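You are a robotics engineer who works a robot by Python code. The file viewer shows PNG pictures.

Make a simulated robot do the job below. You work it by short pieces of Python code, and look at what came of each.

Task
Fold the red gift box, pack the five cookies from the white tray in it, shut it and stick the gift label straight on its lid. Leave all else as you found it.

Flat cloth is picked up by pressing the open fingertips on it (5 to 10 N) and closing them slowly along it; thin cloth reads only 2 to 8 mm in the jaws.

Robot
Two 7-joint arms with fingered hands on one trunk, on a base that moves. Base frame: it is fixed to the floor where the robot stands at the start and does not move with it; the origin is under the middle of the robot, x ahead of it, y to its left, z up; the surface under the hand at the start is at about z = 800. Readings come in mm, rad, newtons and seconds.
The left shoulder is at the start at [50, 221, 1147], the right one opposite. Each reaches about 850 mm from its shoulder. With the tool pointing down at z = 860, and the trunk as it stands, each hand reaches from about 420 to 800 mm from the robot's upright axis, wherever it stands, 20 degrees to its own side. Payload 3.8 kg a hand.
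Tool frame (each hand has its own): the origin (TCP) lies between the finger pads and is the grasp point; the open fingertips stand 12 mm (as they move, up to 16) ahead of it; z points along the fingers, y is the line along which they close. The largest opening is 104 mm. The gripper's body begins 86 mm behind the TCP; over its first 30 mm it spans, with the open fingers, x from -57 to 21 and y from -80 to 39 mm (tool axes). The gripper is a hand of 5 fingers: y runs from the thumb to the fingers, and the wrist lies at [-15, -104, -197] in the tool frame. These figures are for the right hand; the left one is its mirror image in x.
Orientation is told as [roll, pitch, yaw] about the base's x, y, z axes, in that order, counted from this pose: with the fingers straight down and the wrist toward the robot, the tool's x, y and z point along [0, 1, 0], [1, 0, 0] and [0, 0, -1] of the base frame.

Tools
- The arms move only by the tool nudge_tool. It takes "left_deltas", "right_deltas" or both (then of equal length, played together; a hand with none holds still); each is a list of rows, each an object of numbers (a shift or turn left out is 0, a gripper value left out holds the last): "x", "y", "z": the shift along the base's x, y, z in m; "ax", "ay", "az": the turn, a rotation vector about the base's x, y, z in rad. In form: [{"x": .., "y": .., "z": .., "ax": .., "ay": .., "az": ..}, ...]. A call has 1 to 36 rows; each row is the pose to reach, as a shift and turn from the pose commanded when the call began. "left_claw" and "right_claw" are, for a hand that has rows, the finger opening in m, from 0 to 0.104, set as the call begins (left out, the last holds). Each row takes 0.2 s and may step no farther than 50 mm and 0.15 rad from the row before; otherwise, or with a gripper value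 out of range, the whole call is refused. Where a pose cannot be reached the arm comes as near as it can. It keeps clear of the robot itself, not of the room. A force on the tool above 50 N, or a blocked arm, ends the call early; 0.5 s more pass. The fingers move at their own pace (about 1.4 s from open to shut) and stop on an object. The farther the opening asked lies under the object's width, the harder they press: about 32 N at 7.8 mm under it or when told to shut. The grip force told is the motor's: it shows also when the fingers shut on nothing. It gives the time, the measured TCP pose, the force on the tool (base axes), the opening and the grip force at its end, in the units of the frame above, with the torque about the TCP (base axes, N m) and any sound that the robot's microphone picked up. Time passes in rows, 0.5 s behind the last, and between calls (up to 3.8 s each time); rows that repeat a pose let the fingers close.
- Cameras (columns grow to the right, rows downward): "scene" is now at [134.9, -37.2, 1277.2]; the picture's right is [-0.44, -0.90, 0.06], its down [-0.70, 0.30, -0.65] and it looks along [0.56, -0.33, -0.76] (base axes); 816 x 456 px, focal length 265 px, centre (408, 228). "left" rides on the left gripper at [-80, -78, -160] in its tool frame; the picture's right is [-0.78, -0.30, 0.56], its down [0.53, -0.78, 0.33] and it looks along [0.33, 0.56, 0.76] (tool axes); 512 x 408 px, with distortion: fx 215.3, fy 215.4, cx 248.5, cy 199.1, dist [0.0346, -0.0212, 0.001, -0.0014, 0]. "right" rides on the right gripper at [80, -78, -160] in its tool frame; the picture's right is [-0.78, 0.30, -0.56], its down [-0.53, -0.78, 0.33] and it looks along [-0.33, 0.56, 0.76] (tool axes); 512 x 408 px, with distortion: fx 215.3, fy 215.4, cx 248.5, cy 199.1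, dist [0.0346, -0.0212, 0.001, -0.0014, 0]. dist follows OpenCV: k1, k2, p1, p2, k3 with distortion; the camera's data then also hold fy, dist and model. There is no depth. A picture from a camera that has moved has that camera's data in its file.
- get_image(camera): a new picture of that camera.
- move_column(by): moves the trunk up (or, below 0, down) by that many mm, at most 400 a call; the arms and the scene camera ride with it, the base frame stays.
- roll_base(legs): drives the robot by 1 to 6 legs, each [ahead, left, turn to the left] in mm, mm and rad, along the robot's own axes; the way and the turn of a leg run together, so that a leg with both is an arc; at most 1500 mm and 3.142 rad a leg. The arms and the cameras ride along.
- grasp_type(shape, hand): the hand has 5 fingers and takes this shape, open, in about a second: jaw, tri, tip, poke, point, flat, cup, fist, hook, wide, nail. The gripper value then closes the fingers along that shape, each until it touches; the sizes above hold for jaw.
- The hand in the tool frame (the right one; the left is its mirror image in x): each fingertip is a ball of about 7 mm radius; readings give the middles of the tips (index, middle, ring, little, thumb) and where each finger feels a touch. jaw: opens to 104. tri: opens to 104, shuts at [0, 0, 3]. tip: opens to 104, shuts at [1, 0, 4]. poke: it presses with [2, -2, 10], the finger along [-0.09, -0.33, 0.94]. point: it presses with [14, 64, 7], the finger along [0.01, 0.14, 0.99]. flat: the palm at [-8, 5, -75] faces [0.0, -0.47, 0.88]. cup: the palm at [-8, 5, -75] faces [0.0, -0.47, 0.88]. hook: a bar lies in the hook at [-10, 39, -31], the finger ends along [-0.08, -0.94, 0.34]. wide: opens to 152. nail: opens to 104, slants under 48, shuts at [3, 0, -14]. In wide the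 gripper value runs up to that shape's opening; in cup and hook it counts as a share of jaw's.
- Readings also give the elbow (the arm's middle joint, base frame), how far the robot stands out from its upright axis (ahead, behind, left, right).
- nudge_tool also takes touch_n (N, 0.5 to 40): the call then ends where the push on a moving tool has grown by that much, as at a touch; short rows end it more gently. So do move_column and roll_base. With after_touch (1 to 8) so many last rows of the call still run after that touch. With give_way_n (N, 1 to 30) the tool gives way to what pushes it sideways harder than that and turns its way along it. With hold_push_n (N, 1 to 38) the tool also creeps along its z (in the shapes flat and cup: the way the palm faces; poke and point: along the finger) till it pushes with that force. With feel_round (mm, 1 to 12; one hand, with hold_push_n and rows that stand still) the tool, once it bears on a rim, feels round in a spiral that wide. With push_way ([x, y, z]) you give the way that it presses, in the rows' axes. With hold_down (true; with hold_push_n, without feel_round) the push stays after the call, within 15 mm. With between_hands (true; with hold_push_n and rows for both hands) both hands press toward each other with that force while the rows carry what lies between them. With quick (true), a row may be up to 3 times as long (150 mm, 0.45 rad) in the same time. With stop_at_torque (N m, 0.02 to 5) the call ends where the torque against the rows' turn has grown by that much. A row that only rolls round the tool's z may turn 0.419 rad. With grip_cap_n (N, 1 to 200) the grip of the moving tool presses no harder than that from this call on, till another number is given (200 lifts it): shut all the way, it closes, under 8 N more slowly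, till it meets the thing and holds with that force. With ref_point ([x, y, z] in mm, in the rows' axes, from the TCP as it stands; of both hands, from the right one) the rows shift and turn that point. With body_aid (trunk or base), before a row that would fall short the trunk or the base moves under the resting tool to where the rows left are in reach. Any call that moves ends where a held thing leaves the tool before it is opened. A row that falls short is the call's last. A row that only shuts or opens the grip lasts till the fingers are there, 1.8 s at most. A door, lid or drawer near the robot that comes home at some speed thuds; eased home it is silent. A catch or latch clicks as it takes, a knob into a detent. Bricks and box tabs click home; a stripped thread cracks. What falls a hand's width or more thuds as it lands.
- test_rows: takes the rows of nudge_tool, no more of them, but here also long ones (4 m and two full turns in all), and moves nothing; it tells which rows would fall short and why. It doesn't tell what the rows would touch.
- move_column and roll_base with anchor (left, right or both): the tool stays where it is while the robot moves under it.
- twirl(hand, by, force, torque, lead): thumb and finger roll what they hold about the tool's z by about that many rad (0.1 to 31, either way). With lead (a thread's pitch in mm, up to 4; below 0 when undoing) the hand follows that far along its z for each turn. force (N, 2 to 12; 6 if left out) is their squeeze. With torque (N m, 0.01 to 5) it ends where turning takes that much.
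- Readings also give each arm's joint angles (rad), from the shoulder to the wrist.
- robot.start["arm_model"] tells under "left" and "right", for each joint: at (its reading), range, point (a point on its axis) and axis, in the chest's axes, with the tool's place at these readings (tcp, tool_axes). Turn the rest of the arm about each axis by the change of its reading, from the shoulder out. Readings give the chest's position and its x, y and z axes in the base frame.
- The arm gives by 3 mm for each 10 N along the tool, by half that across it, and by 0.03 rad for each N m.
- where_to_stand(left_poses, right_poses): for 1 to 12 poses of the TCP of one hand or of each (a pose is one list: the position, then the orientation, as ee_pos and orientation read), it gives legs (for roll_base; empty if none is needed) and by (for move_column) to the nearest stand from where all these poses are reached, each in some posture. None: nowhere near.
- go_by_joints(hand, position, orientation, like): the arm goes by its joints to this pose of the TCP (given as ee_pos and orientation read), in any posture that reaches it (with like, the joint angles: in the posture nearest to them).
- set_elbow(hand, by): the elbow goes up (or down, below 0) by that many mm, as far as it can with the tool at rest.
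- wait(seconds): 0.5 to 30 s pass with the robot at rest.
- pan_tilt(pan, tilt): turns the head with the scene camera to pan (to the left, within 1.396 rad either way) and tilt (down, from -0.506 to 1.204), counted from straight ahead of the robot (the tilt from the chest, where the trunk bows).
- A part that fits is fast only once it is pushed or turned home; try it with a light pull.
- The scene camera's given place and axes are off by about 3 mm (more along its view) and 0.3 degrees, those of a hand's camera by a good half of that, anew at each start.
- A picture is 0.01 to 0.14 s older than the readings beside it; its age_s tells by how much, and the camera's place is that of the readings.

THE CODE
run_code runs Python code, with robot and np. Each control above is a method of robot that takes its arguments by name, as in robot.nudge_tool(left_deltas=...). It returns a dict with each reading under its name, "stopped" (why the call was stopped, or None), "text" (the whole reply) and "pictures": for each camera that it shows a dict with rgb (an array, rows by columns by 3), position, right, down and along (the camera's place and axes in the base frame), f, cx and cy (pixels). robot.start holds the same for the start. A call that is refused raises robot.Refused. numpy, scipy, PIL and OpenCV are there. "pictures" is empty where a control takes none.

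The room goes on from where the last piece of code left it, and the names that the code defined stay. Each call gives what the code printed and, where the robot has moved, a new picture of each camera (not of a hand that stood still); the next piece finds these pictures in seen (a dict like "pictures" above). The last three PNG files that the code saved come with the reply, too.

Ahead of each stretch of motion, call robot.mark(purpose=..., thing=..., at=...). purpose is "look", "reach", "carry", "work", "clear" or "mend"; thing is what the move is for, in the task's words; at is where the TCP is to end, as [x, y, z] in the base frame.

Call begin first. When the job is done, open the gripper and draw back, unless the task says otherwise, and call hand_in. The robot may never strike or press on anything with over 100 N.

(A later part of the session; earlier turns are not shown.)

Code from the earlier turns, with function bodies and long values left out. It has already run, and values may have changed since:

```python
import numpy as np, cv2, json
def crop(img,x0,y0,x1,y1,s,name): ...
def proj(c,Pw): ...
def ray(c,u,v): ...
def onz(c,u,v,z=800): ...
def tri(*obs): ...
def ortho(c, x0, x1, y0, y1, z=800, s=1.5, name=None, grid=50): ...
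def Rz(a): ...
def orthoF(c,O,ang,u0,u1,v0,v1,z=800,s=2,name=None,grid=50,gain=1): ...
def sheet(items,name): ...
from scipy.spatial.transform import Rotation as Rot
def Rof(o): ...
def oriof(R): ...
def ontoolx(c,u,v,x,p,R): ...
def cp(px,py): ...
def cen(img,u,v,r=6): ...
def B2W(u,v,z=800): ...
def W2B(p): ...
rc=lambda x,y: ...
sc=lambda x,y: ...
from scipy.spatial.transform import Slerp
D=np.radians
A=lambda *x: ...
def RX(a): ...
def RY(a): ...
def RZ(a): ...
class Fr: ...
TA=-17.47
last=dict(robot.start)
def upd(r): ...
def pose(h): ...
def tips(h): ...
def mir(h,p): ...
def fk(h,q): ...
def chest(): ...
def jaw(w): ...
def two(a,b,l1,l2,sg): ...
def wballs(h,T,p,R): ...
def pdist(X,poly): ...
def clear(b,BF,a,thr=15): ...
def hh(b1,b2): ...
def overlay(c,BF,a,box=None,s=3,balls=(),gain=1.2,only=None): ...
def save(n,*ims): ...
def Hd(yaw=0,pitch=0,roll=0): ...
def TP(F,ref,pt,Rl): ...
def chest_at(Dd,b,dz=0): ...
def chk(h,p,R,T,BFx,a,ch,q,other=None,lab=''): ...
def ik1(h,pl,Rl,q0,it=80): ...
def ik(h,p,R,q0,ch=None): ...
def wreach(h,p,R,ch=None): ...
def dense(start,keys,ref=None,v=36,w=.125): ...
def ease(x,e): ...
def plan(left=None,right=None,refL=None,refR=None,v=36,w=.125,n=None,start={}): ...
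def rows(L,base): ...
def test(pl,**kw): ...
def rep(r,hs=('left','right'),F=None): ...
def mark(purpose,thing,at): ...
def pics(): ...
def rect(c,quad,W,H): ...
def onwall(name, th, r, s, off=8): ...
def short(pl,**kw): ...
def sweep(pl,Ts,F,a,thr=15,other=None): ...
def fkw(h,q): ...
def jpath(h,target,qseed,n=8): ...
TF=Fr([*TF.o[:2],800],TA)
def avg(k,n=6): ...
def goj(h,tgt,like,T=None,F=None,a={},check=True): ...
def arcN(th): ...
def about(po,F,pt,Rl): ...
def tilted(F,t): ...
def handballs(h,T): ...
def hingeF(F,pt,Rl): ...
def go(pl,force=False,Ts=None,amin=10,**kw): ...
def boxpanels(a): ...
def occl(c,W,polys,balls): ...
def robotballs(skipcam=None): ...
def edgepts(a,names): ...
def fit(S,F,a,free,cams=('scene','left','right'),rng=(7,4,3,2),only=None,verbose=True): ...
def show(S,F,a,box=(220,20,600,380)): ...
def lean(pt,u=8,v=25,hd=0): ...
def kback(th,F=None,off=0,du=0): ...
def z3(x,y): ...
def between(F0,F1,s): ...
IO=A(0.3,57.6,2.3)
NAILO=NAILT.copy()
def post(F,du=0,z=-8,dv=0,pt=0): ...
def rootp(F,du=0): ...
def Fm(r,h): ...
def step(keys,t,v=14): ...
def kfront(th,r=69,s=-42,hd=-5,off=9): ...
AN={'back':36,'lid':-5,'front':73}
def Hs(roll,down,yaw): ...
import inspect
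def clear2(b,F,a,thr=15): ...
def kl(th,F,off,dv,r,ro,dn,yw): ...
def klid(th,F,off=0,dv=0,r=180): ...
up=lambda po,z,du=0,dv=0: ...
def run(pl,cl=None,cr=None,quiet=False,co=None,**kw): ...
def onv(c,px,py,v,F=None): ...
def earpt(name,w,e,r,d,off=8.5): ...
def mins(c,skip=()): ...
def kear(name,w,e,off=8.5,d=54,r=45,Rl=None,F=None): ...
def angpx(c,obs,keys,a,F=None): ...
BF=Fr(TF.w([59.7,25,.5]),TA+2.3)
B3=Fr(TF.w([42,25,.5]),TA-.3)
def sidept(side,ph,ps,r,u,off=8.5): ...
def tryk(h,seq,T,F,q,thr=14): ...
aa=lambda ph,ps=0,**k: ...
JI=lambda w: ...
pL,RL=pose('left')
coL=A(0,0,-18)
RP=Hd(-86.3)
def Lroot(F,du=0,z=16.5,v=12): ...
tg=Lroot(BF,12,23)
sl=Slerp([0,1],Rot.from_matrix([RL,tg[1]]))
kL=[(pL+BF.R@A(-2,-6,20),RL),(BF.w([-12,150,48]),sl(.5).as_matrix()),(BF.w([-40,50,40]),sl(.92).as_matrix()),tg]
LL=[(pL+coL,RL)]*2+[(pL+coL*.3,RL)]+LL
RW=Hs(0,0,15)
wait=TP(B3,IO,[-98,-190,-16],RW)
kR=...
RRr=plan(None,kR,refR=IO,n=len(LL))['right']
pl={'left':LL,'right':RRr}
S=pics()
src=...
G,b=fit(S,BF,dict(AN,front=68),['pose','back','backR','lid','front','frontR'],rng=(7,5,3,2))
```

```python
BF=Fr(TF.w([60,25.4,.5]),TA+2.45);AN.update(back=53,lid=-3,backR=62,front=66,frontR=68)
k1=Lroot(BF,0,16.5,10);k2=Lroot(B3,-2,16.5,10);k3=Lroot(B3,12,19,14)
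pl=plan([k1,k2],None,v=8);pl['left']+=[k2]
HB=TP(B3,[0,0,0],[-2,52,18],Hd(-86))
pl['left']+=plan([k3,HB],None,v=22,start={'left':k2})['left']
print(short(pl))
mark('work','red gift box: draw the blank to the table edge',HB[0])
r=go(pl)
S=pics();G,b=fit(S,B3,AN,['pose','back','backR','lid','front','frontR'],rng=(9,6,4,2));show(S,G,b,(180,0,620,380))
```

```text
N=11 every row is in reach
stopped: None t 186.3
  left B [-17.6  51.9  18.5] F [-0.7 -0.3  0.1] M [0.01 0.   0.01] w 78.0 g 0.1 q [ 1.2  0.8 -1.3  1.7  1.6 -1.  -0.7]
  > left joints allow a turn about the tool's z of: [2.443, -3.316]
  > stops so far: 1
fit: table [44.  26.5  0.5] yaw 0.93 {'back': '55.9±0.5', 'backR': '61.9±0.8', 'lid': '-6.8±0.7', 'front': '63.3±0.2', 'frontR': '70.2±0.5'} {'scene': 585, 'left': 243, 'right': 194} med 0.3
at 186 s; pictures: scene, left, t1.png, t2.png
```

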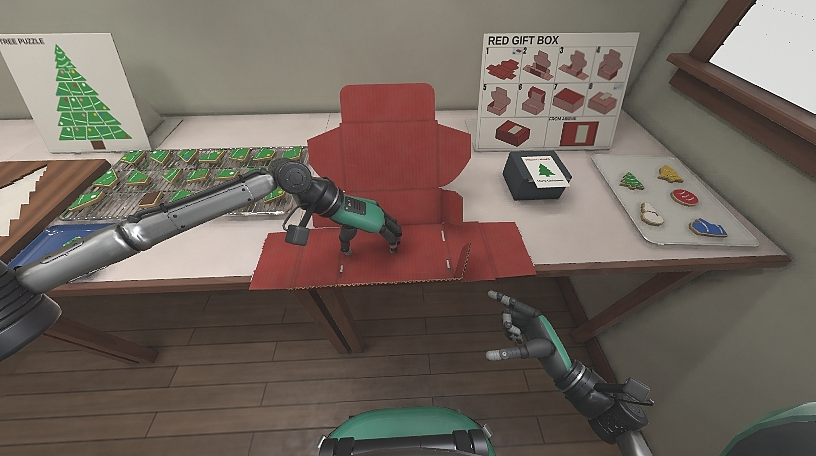

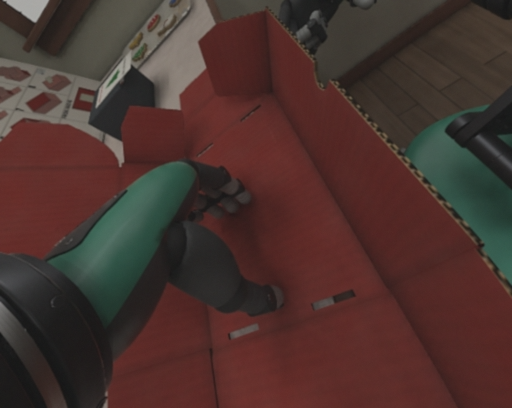

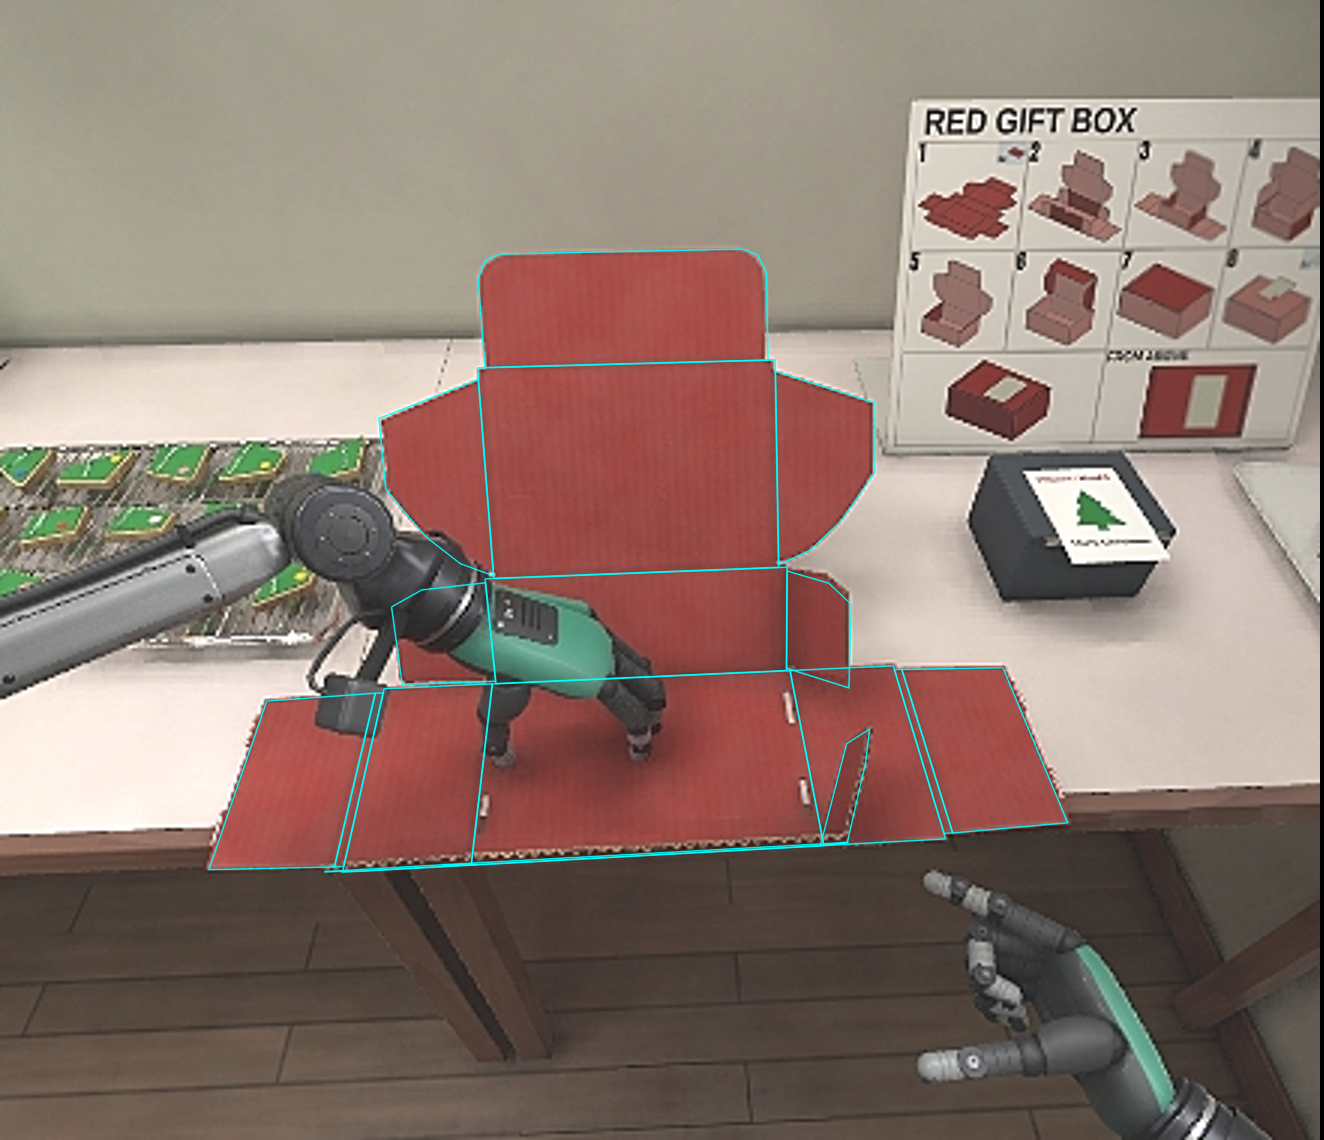

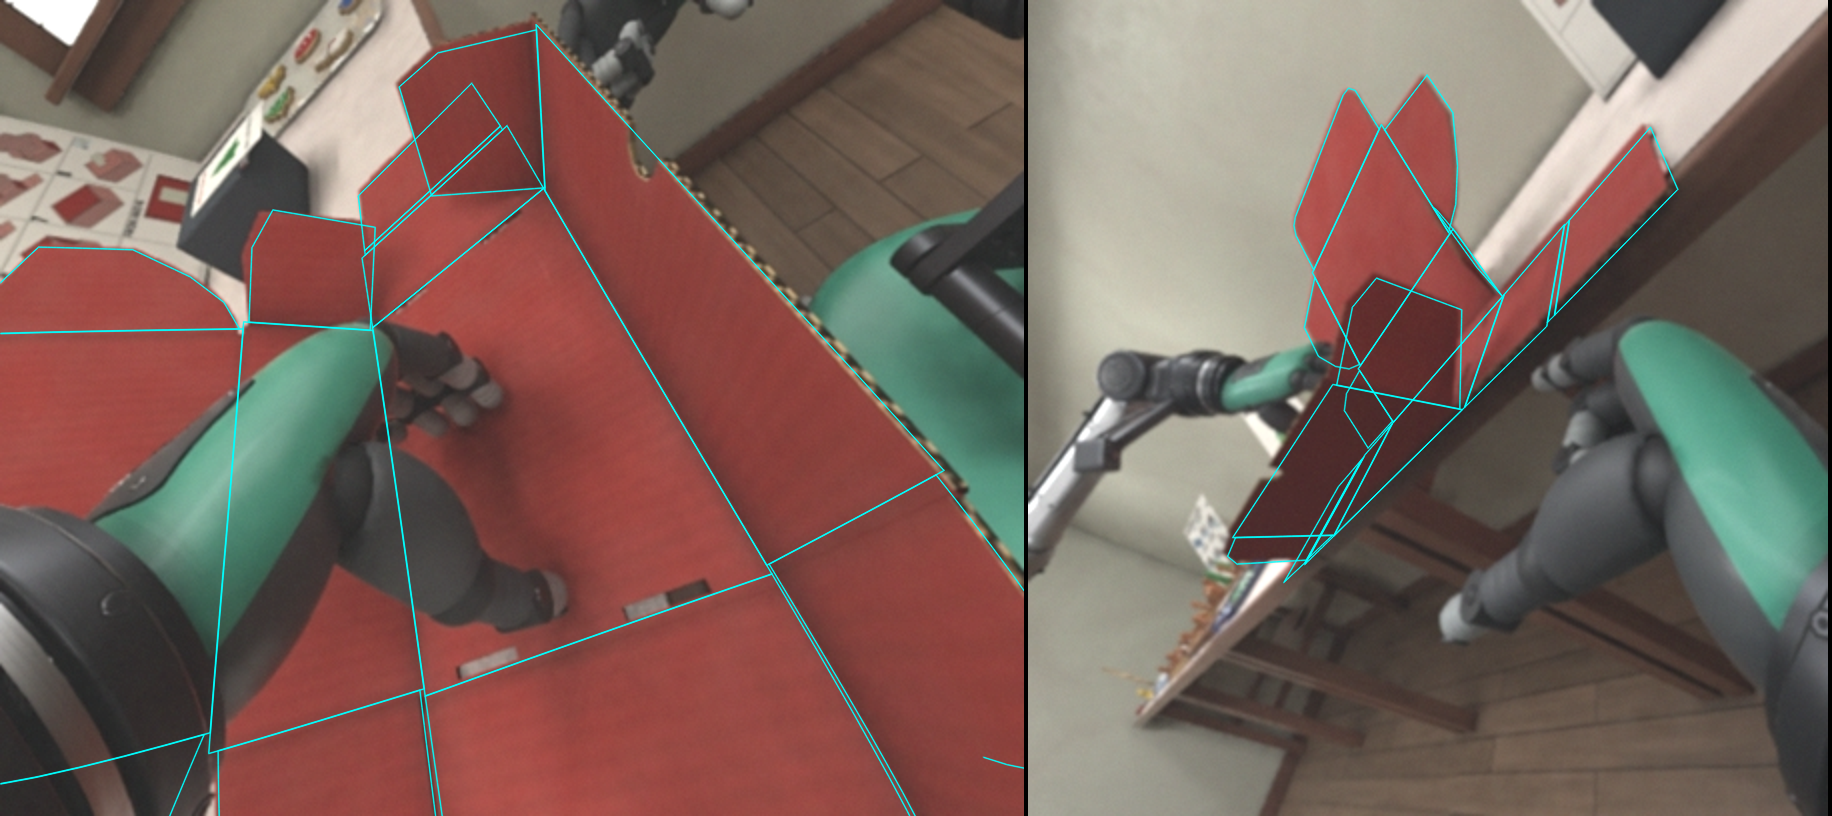

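```python
BF=Fr(TF.w([44,26.2,.5]),TA+.9);AN.update(back=54,lid=-4,backR=62,front=65,frontR=69)
pL,RL=pose('left');tgt=(pL+A(0,0,-4),RL)
mark('work','red gift box: hold the base down',tgt[0])
r=run({'left':[tgt]*6},hold_push_n=20,hold_down=True,push_way=[0,0,-1])
mark('reach','red gift box: right side flap',pose('right')[0])
r=upd(robot.grasp_type(shape='jaw',hand='right'));rep(r,('right',));print(tips('right'))
TJ=jaw(76)
def touchpose(po,T,F,a,names,n,h='right',gap=0):
    # shift along the outer normal n (box axes) till the nearest finger ball just touches
    p,R=po;Pn=boxpanels(a)
    for _ in range(4):
        b_=wballs(h,T,p,R);X=F.l(b_[:,:3]);d=min((pdist(X,Pn[k])-b_[:,3]-1.5).min() for k in names);p=p-F.R@n*(d-gap)
    return p,R
def nside(side,al): sv=1 if side=='L' else -1;return A(0,sv*np.cos(D(al-90)),np.sin(D(al-90)))
R1=Hs(-8,0,22);R2=Hd(90,58);slr=Slerp([0,1],Rot.from_matrix([R1,R2]))
LK=[(0,-65,R1),(10,-65,Hs(-6,2,22)),(22,-63,Hs(0,5,21)),(35,-56,slr(.22).as_matrix()),(48,-45,slr(.42).as_matrix()),(62,-32,slr(.65).as_matrix()),(76,-22,slr(.87).as_matrix()),(90,-16,R2)]
q=np.array(last['right_joint angles']);keys=[]
for ph,u,Rl in LK:
    a=aa(ph);po=TP(BF,TJ[0],sidept('R',ph,0,138,u,16),Rl);po=touchpose(po,TJ,BF,a,('inR','sideR'),nside('R',ph));keys.append(po)
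    q=tryk('right',[(ph,po,a)],TJ,BF,q,12)
```

```text
stopped: None t 188.1
  left B [-2.3 49.5 14.4] F [-2.3  1.9 20.4] M [-0.06 -0.06  0.04] w 82.1 g 0.1 q [ 1.2  0.8 -1.3  1.7  1.6 -1.  -0.7]
  > left_mean force: [-1.41, 1.49, 19.18]
  > left_still pressing with: 20
  > left_touch: [-, [7.4, 46.9, 11.7], -, -, [-3.4, -55.0, 11.2]]
  > right_mean force: [0.18, 0.08, 0.02]
  > left joints allow a turn about the tool's z of: [2.443, -3.316]
  > stops so far: 1
stopped: None t 189.0
  right B [-160.2 -176.   -14.3] F [-0.3  0.1 -0.5] M [-0.02 -0.01  0.03] w 96.9 g 0.0 q [-0.6  0.2  0.2  1.9  2.3 -0.9 -0.6]
  > left_still pressing with: 20
  > left_touch: [-, [7.7, 45.9, 11.5], -, -, [-3.7, -54.4, 9.9]]
  > stops so far: 1
[[  6.4  58.3   2.1]
 [-11.1  52.6   4.5]
 [-26.5  52.2   2.9]
 [-43.3  47.8 -14.5]
 [  0.9 -60.5   1.6]]
0 [-0.6  0.3  0.3  1.9  2.2 -0.7 -0.3] e 0 0.0 mg 0.6 wr 419 elb [-530. -300.  120.] {'inR:i1': 1, 'inR:i2': 0, 'table:i2': 10}
10 [-0.6  0.3  0.3  2.   2.1 -0.7 -0.2] e 0 0.0 mg 0.56 wr 396 elb [-530. -300.  130.] {'inR:i1': 3, 'inR:i2': 0, 'table:m2': 12}
22 [-0.6  0.3  0.4  2.   2.1 -0.8 -0.2] e 0 0.0 mg 0.5 wr 383 elb [-530. -290.  130.] {'inR:i1': 8, 'inR:i2': 0}
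35 [-0.4  0.2  0.4  1.9  2.1 -1.  -0.4] e 0 0.0 mg 0.62 wr 411 elb [-500. -280.  100.] {'inR:i2': 0}
48 [-0.2  0.3  0.4  1.7  2.1 -1.3 -0.7] e 0 0.0 mg 0.66 wr 446 elb [-440. -290.   80.] {'inR:i2': 0, 'inR:m2': 12}
62 [ 0.1  0.3  0.3  1.6  2.1 -1.5 -1. ] e 0 0.0 mg 0.53 wr 482 elb [-370. -300.   80.] {'inR:i2': 0, 'inR:m2': 7}
76 [ 0.3  0.4  0.2  1.4  2.1 -1.6 -1.3] e 0 0.0 mg 0.37 wr 507 elb [-300. -310.   90.] {'inR:i2': 0, 'inR:m2': 2, 'inR:r2': 7}
90 [ 0.4  0.4  0.   1.4  2.  -1.7 -1.4] e 0 0.0 mg 0.34 wr 513 elb [-270. -310.  100.] {'inR:i2': 1, 'inR:m2': 0, 'inR:r2': 3}
at 189 s; pictures: scene, right, left
```

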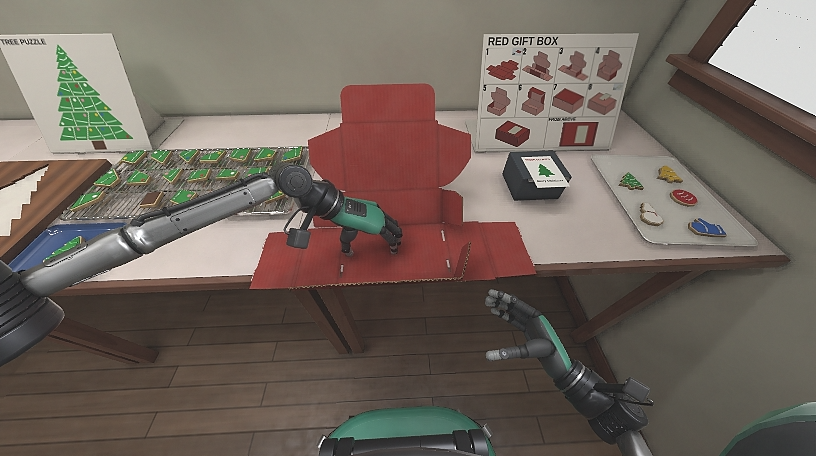

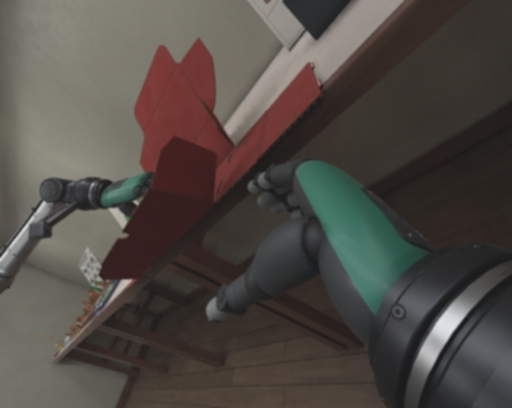

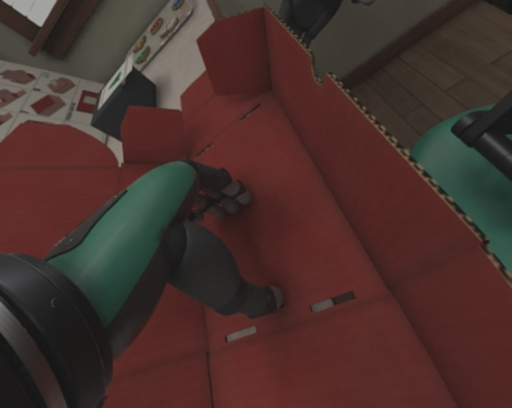

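```python
pR,RR=pose('right');k0=keys[0]
app=[(k0[0]+BF.R@A(-22,14,-13),k0[1]),(k0[0]+BF.R@A(0,0,-10),k0[1])]
pa=plan(None,app,refR=TJ[0],v=18)['right'];pb=plan(None,keys[:6],refR=TJ[0],v=17,start={'right':pa[-1]})['right']
pl={'right':pa+pb};print(len(pa),len(pb),sweep({'right':pa},{'right':TJ},BF,AN,14))
mark('work','red gift box: raise the right side wall',pl['right'][-1][0])
r=go(pl,Ts={'right':TJ},cr=76);print(tips('right'))
S=pics();G,b=fit(S,BF,aa(58,5),['pose','back','backR','front','frontR','sideR','inR'],rng=(10,7,4,2));show(S,G,b,(180,0,620,380))
```

```text
7 14 {'hands': (196, 'l2', 'i2', 0), 'r:inR': (10, 'i1', 6), 'r:table': (10, 'i2', 6)}
stopped: None t 194.6
  right B [ -52.7 -204.4   81.3] F [-0.7 -1.1 -0.1] M [ 0.06 -0.03 -0.02] w 76.3 g 0.1 q [ 0.   0.4  0.2  1.6  2.2 -1.4 -1.1]
  > left_still pressing with: 20
  > left_touch: [-, [7.7, 49.1, 11.6], -, -, [-3.6, -54.6, 9.8]]
  > right_touch: [[10.1, 49.0, 11.2], -, -, -, -]
  > right joints allow a turn about the tool's z of: [4.014, -1.92]
  > stops so far: 1
[[  6.   44.7   3.8]
 [-11.1  45.5   3.7]
 [-26.6  44.5   0.2]
 [-42.4  44.3 -13. ]
 [ -0.7 -46.6   3.5]]
fit: table [44.  27.6  0.5] yaw 0.63 {'back': '53.3±0.1', 'backR': '66.3±0.8', 'front': '63.5±0.2', 'frontR': '74.3±0.7', 'sideR': '59.8±0.5', 'inR': '7.5±1.1'} {'scene': 582, 'left': 215, 'right': 31} med 0.33
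at 195 s; pictures: scene, right, t1.png, t2.png
```

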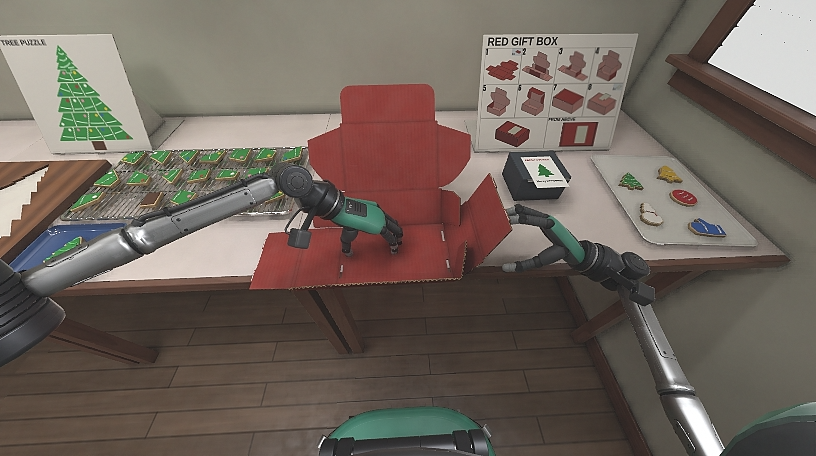

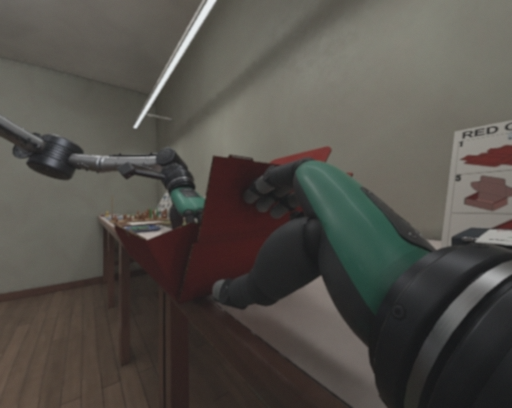

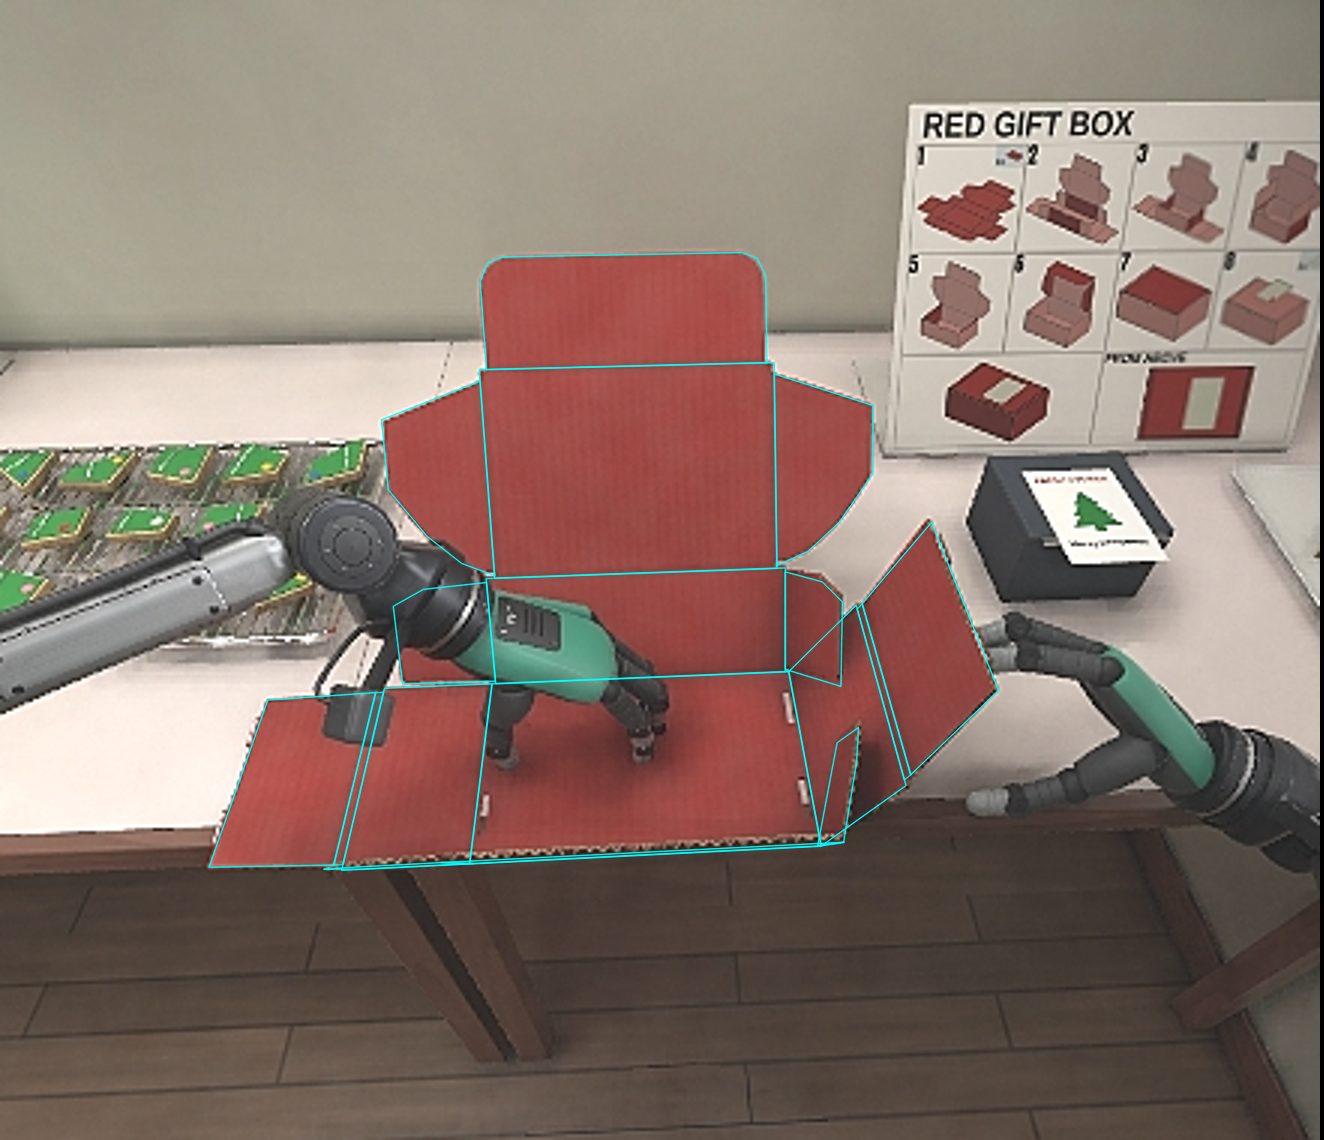

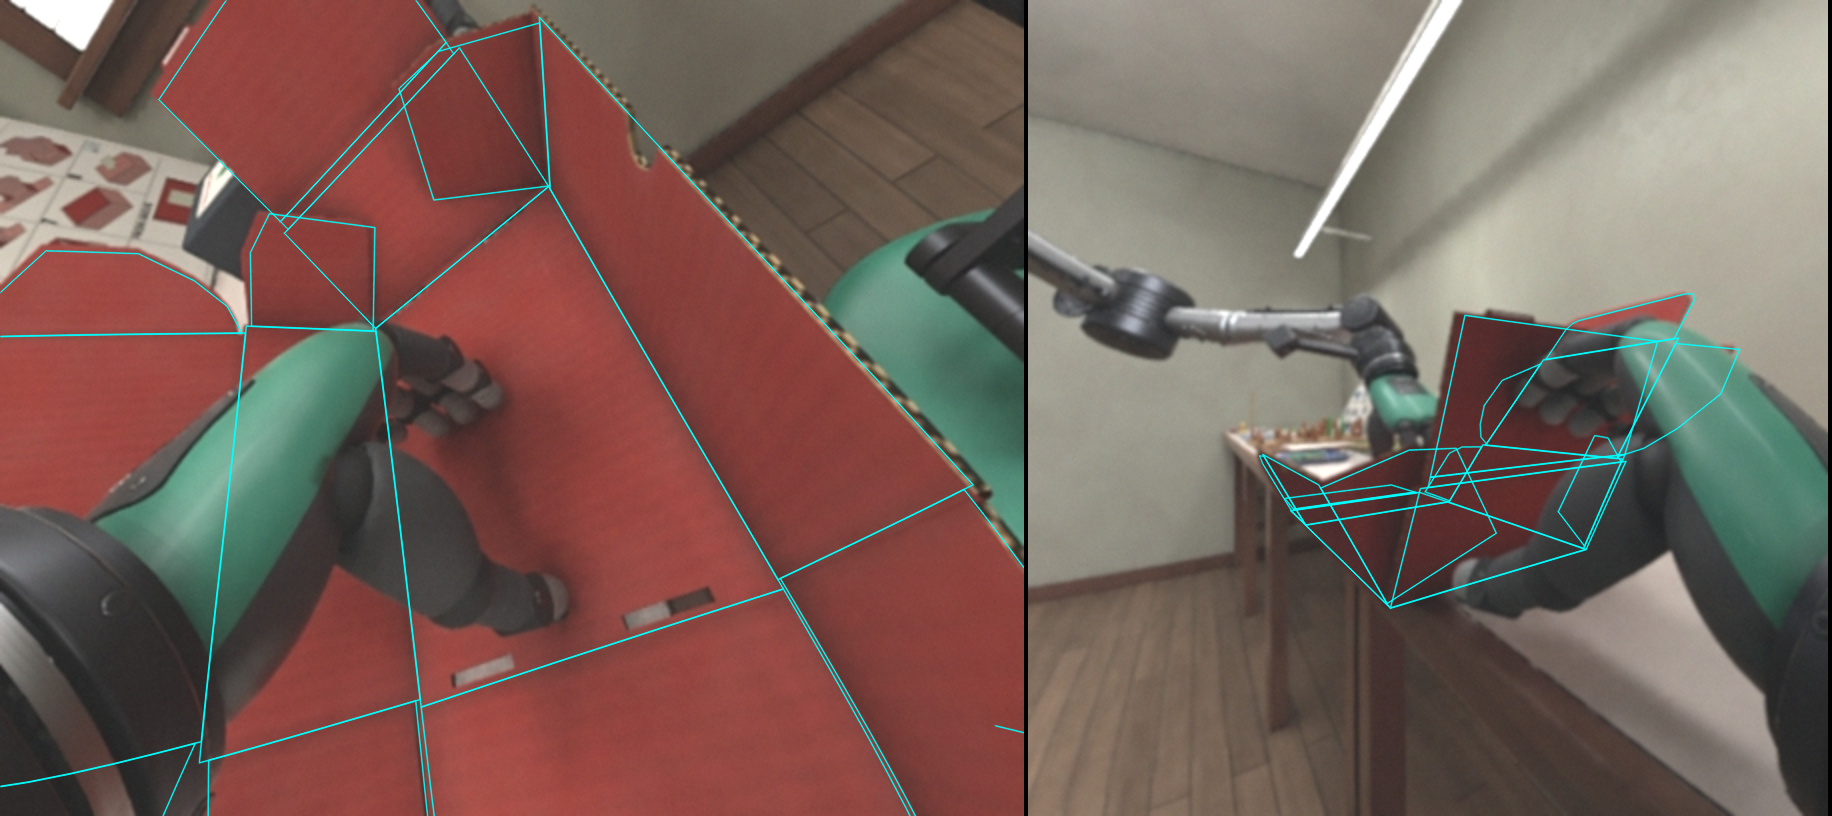

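```python
def kroll(ph,ps,pt,w,r=142,u=-16,F=None,side='R',hd=90,gap=0):
    F=F or BF;h='right' if side=='R' else 'left';T=jaw(w);sg=1 if side=='R' else -1
    a={'side'+side:ph,'in'+side:ps}
    po=TP(F,mir(h,T[0]),sidept(side,ph,ps,r,u,14),Hd(sg*hd,pt))
    return touchpose(po,T,F,a,('in'+side,),nside(side,ph+ps),h,gap)
k2=[keys[6],kroll(88,6,58,76),kroll(94,20,55,76),kroll(95,42,50,76)]
pl=plan(None,k2,refR=TJ[0],v=13);print(sweep(pl,{'right':TJ},BF,dict(AN,sideR=95,inR=45),14))
mark('work','red gift box: raise the right side wall and roll it over',pl['right'][-1][0])
r=go(pl,Ts={'right':TJ});print(tips('right'))
S=pics();G,b=fit(S,BF,aa(97,38),['pose','back','backR','front','frontR','sideR','inR'],rng=(10,7,4,2));show(S,G,b,(280,60,560,320))
```

```text
{'hands': (78, 'palm', 'm2', 11), 'r:frontR': (13, 't2', 10), 'r:inR': (3, 'm2', 11)}
stopped: None t 197.5
  right B [  -9.2 -107.4  101. ] F [ 0.4 -2.3  2.1] M [ 0.13 -0.03  0.  ] w 77.0 g 0.2 q [ 0.4  0.4 -0.1  1.5  1.9 -1.5 -1.3]
  > left_still pressing with: 20
  > left_touch: [-, [8.2, 48.3, 12.7], -, -, [-3.4, -53.7, 9.4]]
  > right_touch: [-, [-8.4, 45.6, 11.6], -, -, -]
  > right joints allow a turn about the tool's z of: [3.84, -1.92]
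  > stops so far: 1
  off right [ 0.8 -0.4  1.2] 0.4
[[  6.   44.7   3.8]
 [-11.1  45.5   3.7]
 [-26.6  44.5   0.2]
 [-42.4  44.3 -13. ]
 [ -0.7 -46.6   3.5]]
fit: table [43.1 27.1  0.5] yaw 0.68 {'back': '54.3±0.1', 'backR': '109.1±0.9', 'front': '64.1±0.2', 'frontR': '102.6±1.1', 'sideR': '98.4±0.3', 'inR': '32.8±0.5'} {'scene': 407, 'left': 209, 'right': 139} med 0.27
at 197 s; pictures: scene, right, t1.png, t2.png
```

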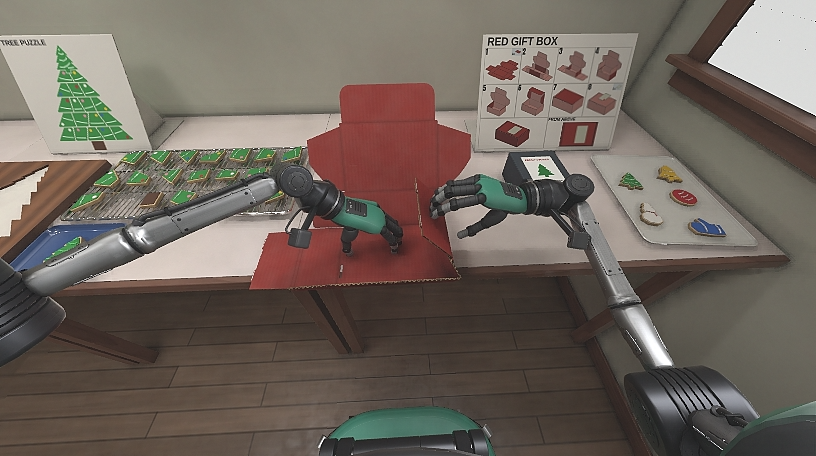

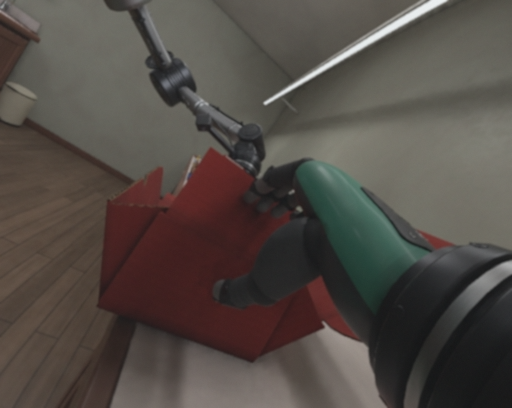

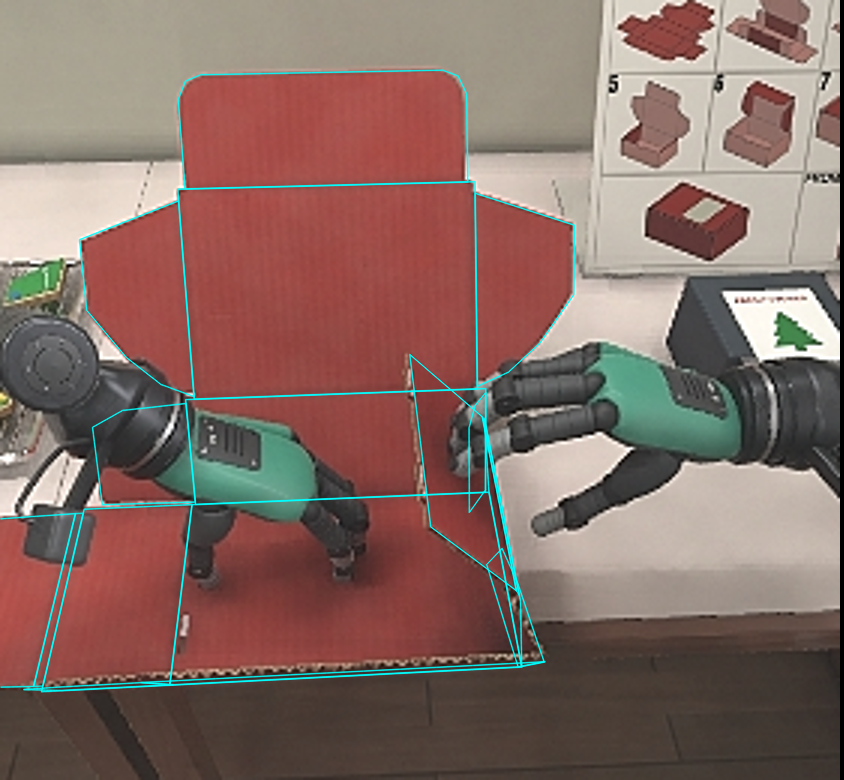

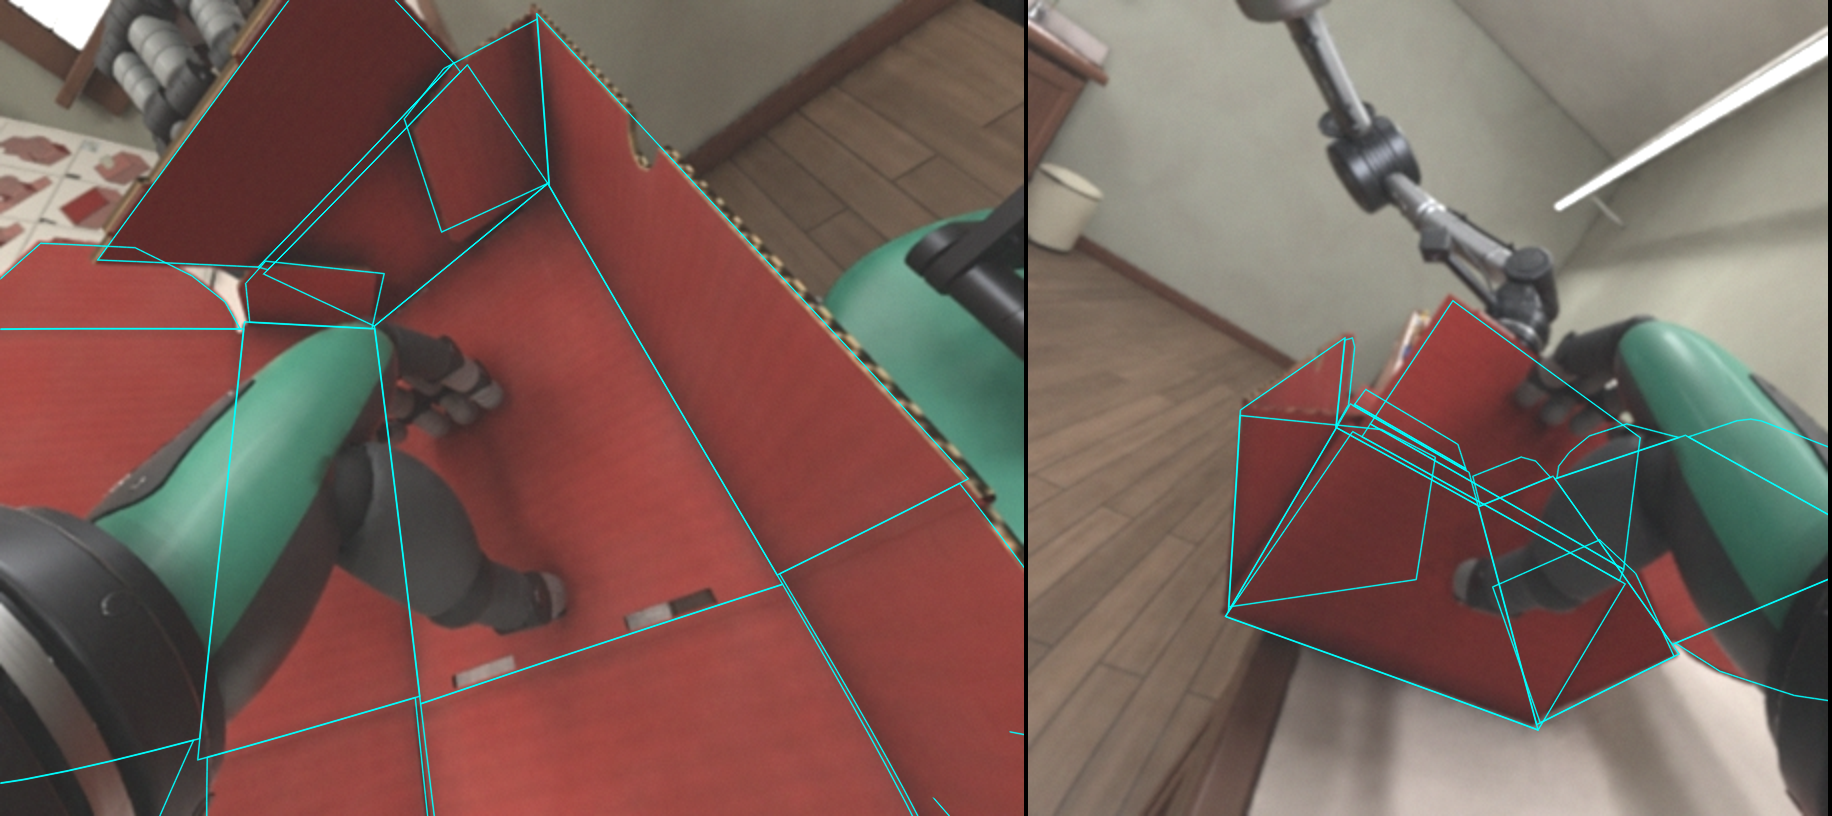

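```python
k3=[kroll(97,50,46,76),kroll(96,68,40,76)]
pl=plan(None,k3,refR=TJ[0],v=6);pl['right']+=pl['right'][-1:]*2;print(sweep(pl,{'right':TJ},BF,dict(AN,sideR=96,inR=70),14))
r=go(pl,Ts={'right':TJ});print(tips('right'))
S=pics();G,b=fit(S,BF,dict(b,inR=66,sideR=97),['back','backR','front','frontR','sideR','inR'],rng=(10,7,4,2))
save('t1.png',overlay(S['left'],BF,None,(60,0,340,220),4,gain=2.2),overlay(S['right'],BF,None,(80,130,350,380),3,gain=2))
save('t2.png',overlay(S['left'],G,b,(60,0,340,220),4,gain=2.2),overlay(S['scene'],G,b,(380,150,520,300),5))
```

```text
{'r:frontR': (12, 't2', 4), 'hands': (54, 'palm', 'm2', 5), 'r:sideR': (7, 't2', 4), 'r:inR': (2, 'm2', 5)}
stopped: None t 199.6
  right B [-10.2 -93.9  85.4] F [0.1 0.2 4.5] M [ 0.18  0.   -0.07] w 77.0 g 0.1 q [ 0.4  0.4 -0.2  1.6  1.8 -1.5 -1.3]
  > left_mean force: [-1.16, -0.95, 19.9]
  > left_still pressing with: 20
  > left_touch: [-, [8.1, 47.5, 11.9], -, -, [-3.3, -53.6, 11.0]]
  > right_mean force: [0.86, -0.37, 4.23]
  > right_touch: [[5.3, 42.8, 10.4], [-8.8, 47.2, 11.9], -, -, -]
  > right joints allow a turn about the tool's z of: [3.665, -2.094]
  > stops so far: 1
[[  6.   44.7   3.8]
 [-10.5  46.4   4.1]
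 [-26.6  44.5   0.2]
 [-42.4  44.3 -13. ]
 [ -0.7 -46.6   3.5]]
fit: table [44.  26.2  0.5] yaw 0.9 {'back': '56.3±0.1', 'backR': '111.6±1.4', 'front': '59.5±0.1', 'frontR': '105.3±0.9', 'sideR': '100.3±0.4', 'inR': '65.6±1.9'} {'scene': 426, 'left': 172, 'right': 126} med 0.32
at 200 s; pictures: scene, right, t1.png, t2.png
```

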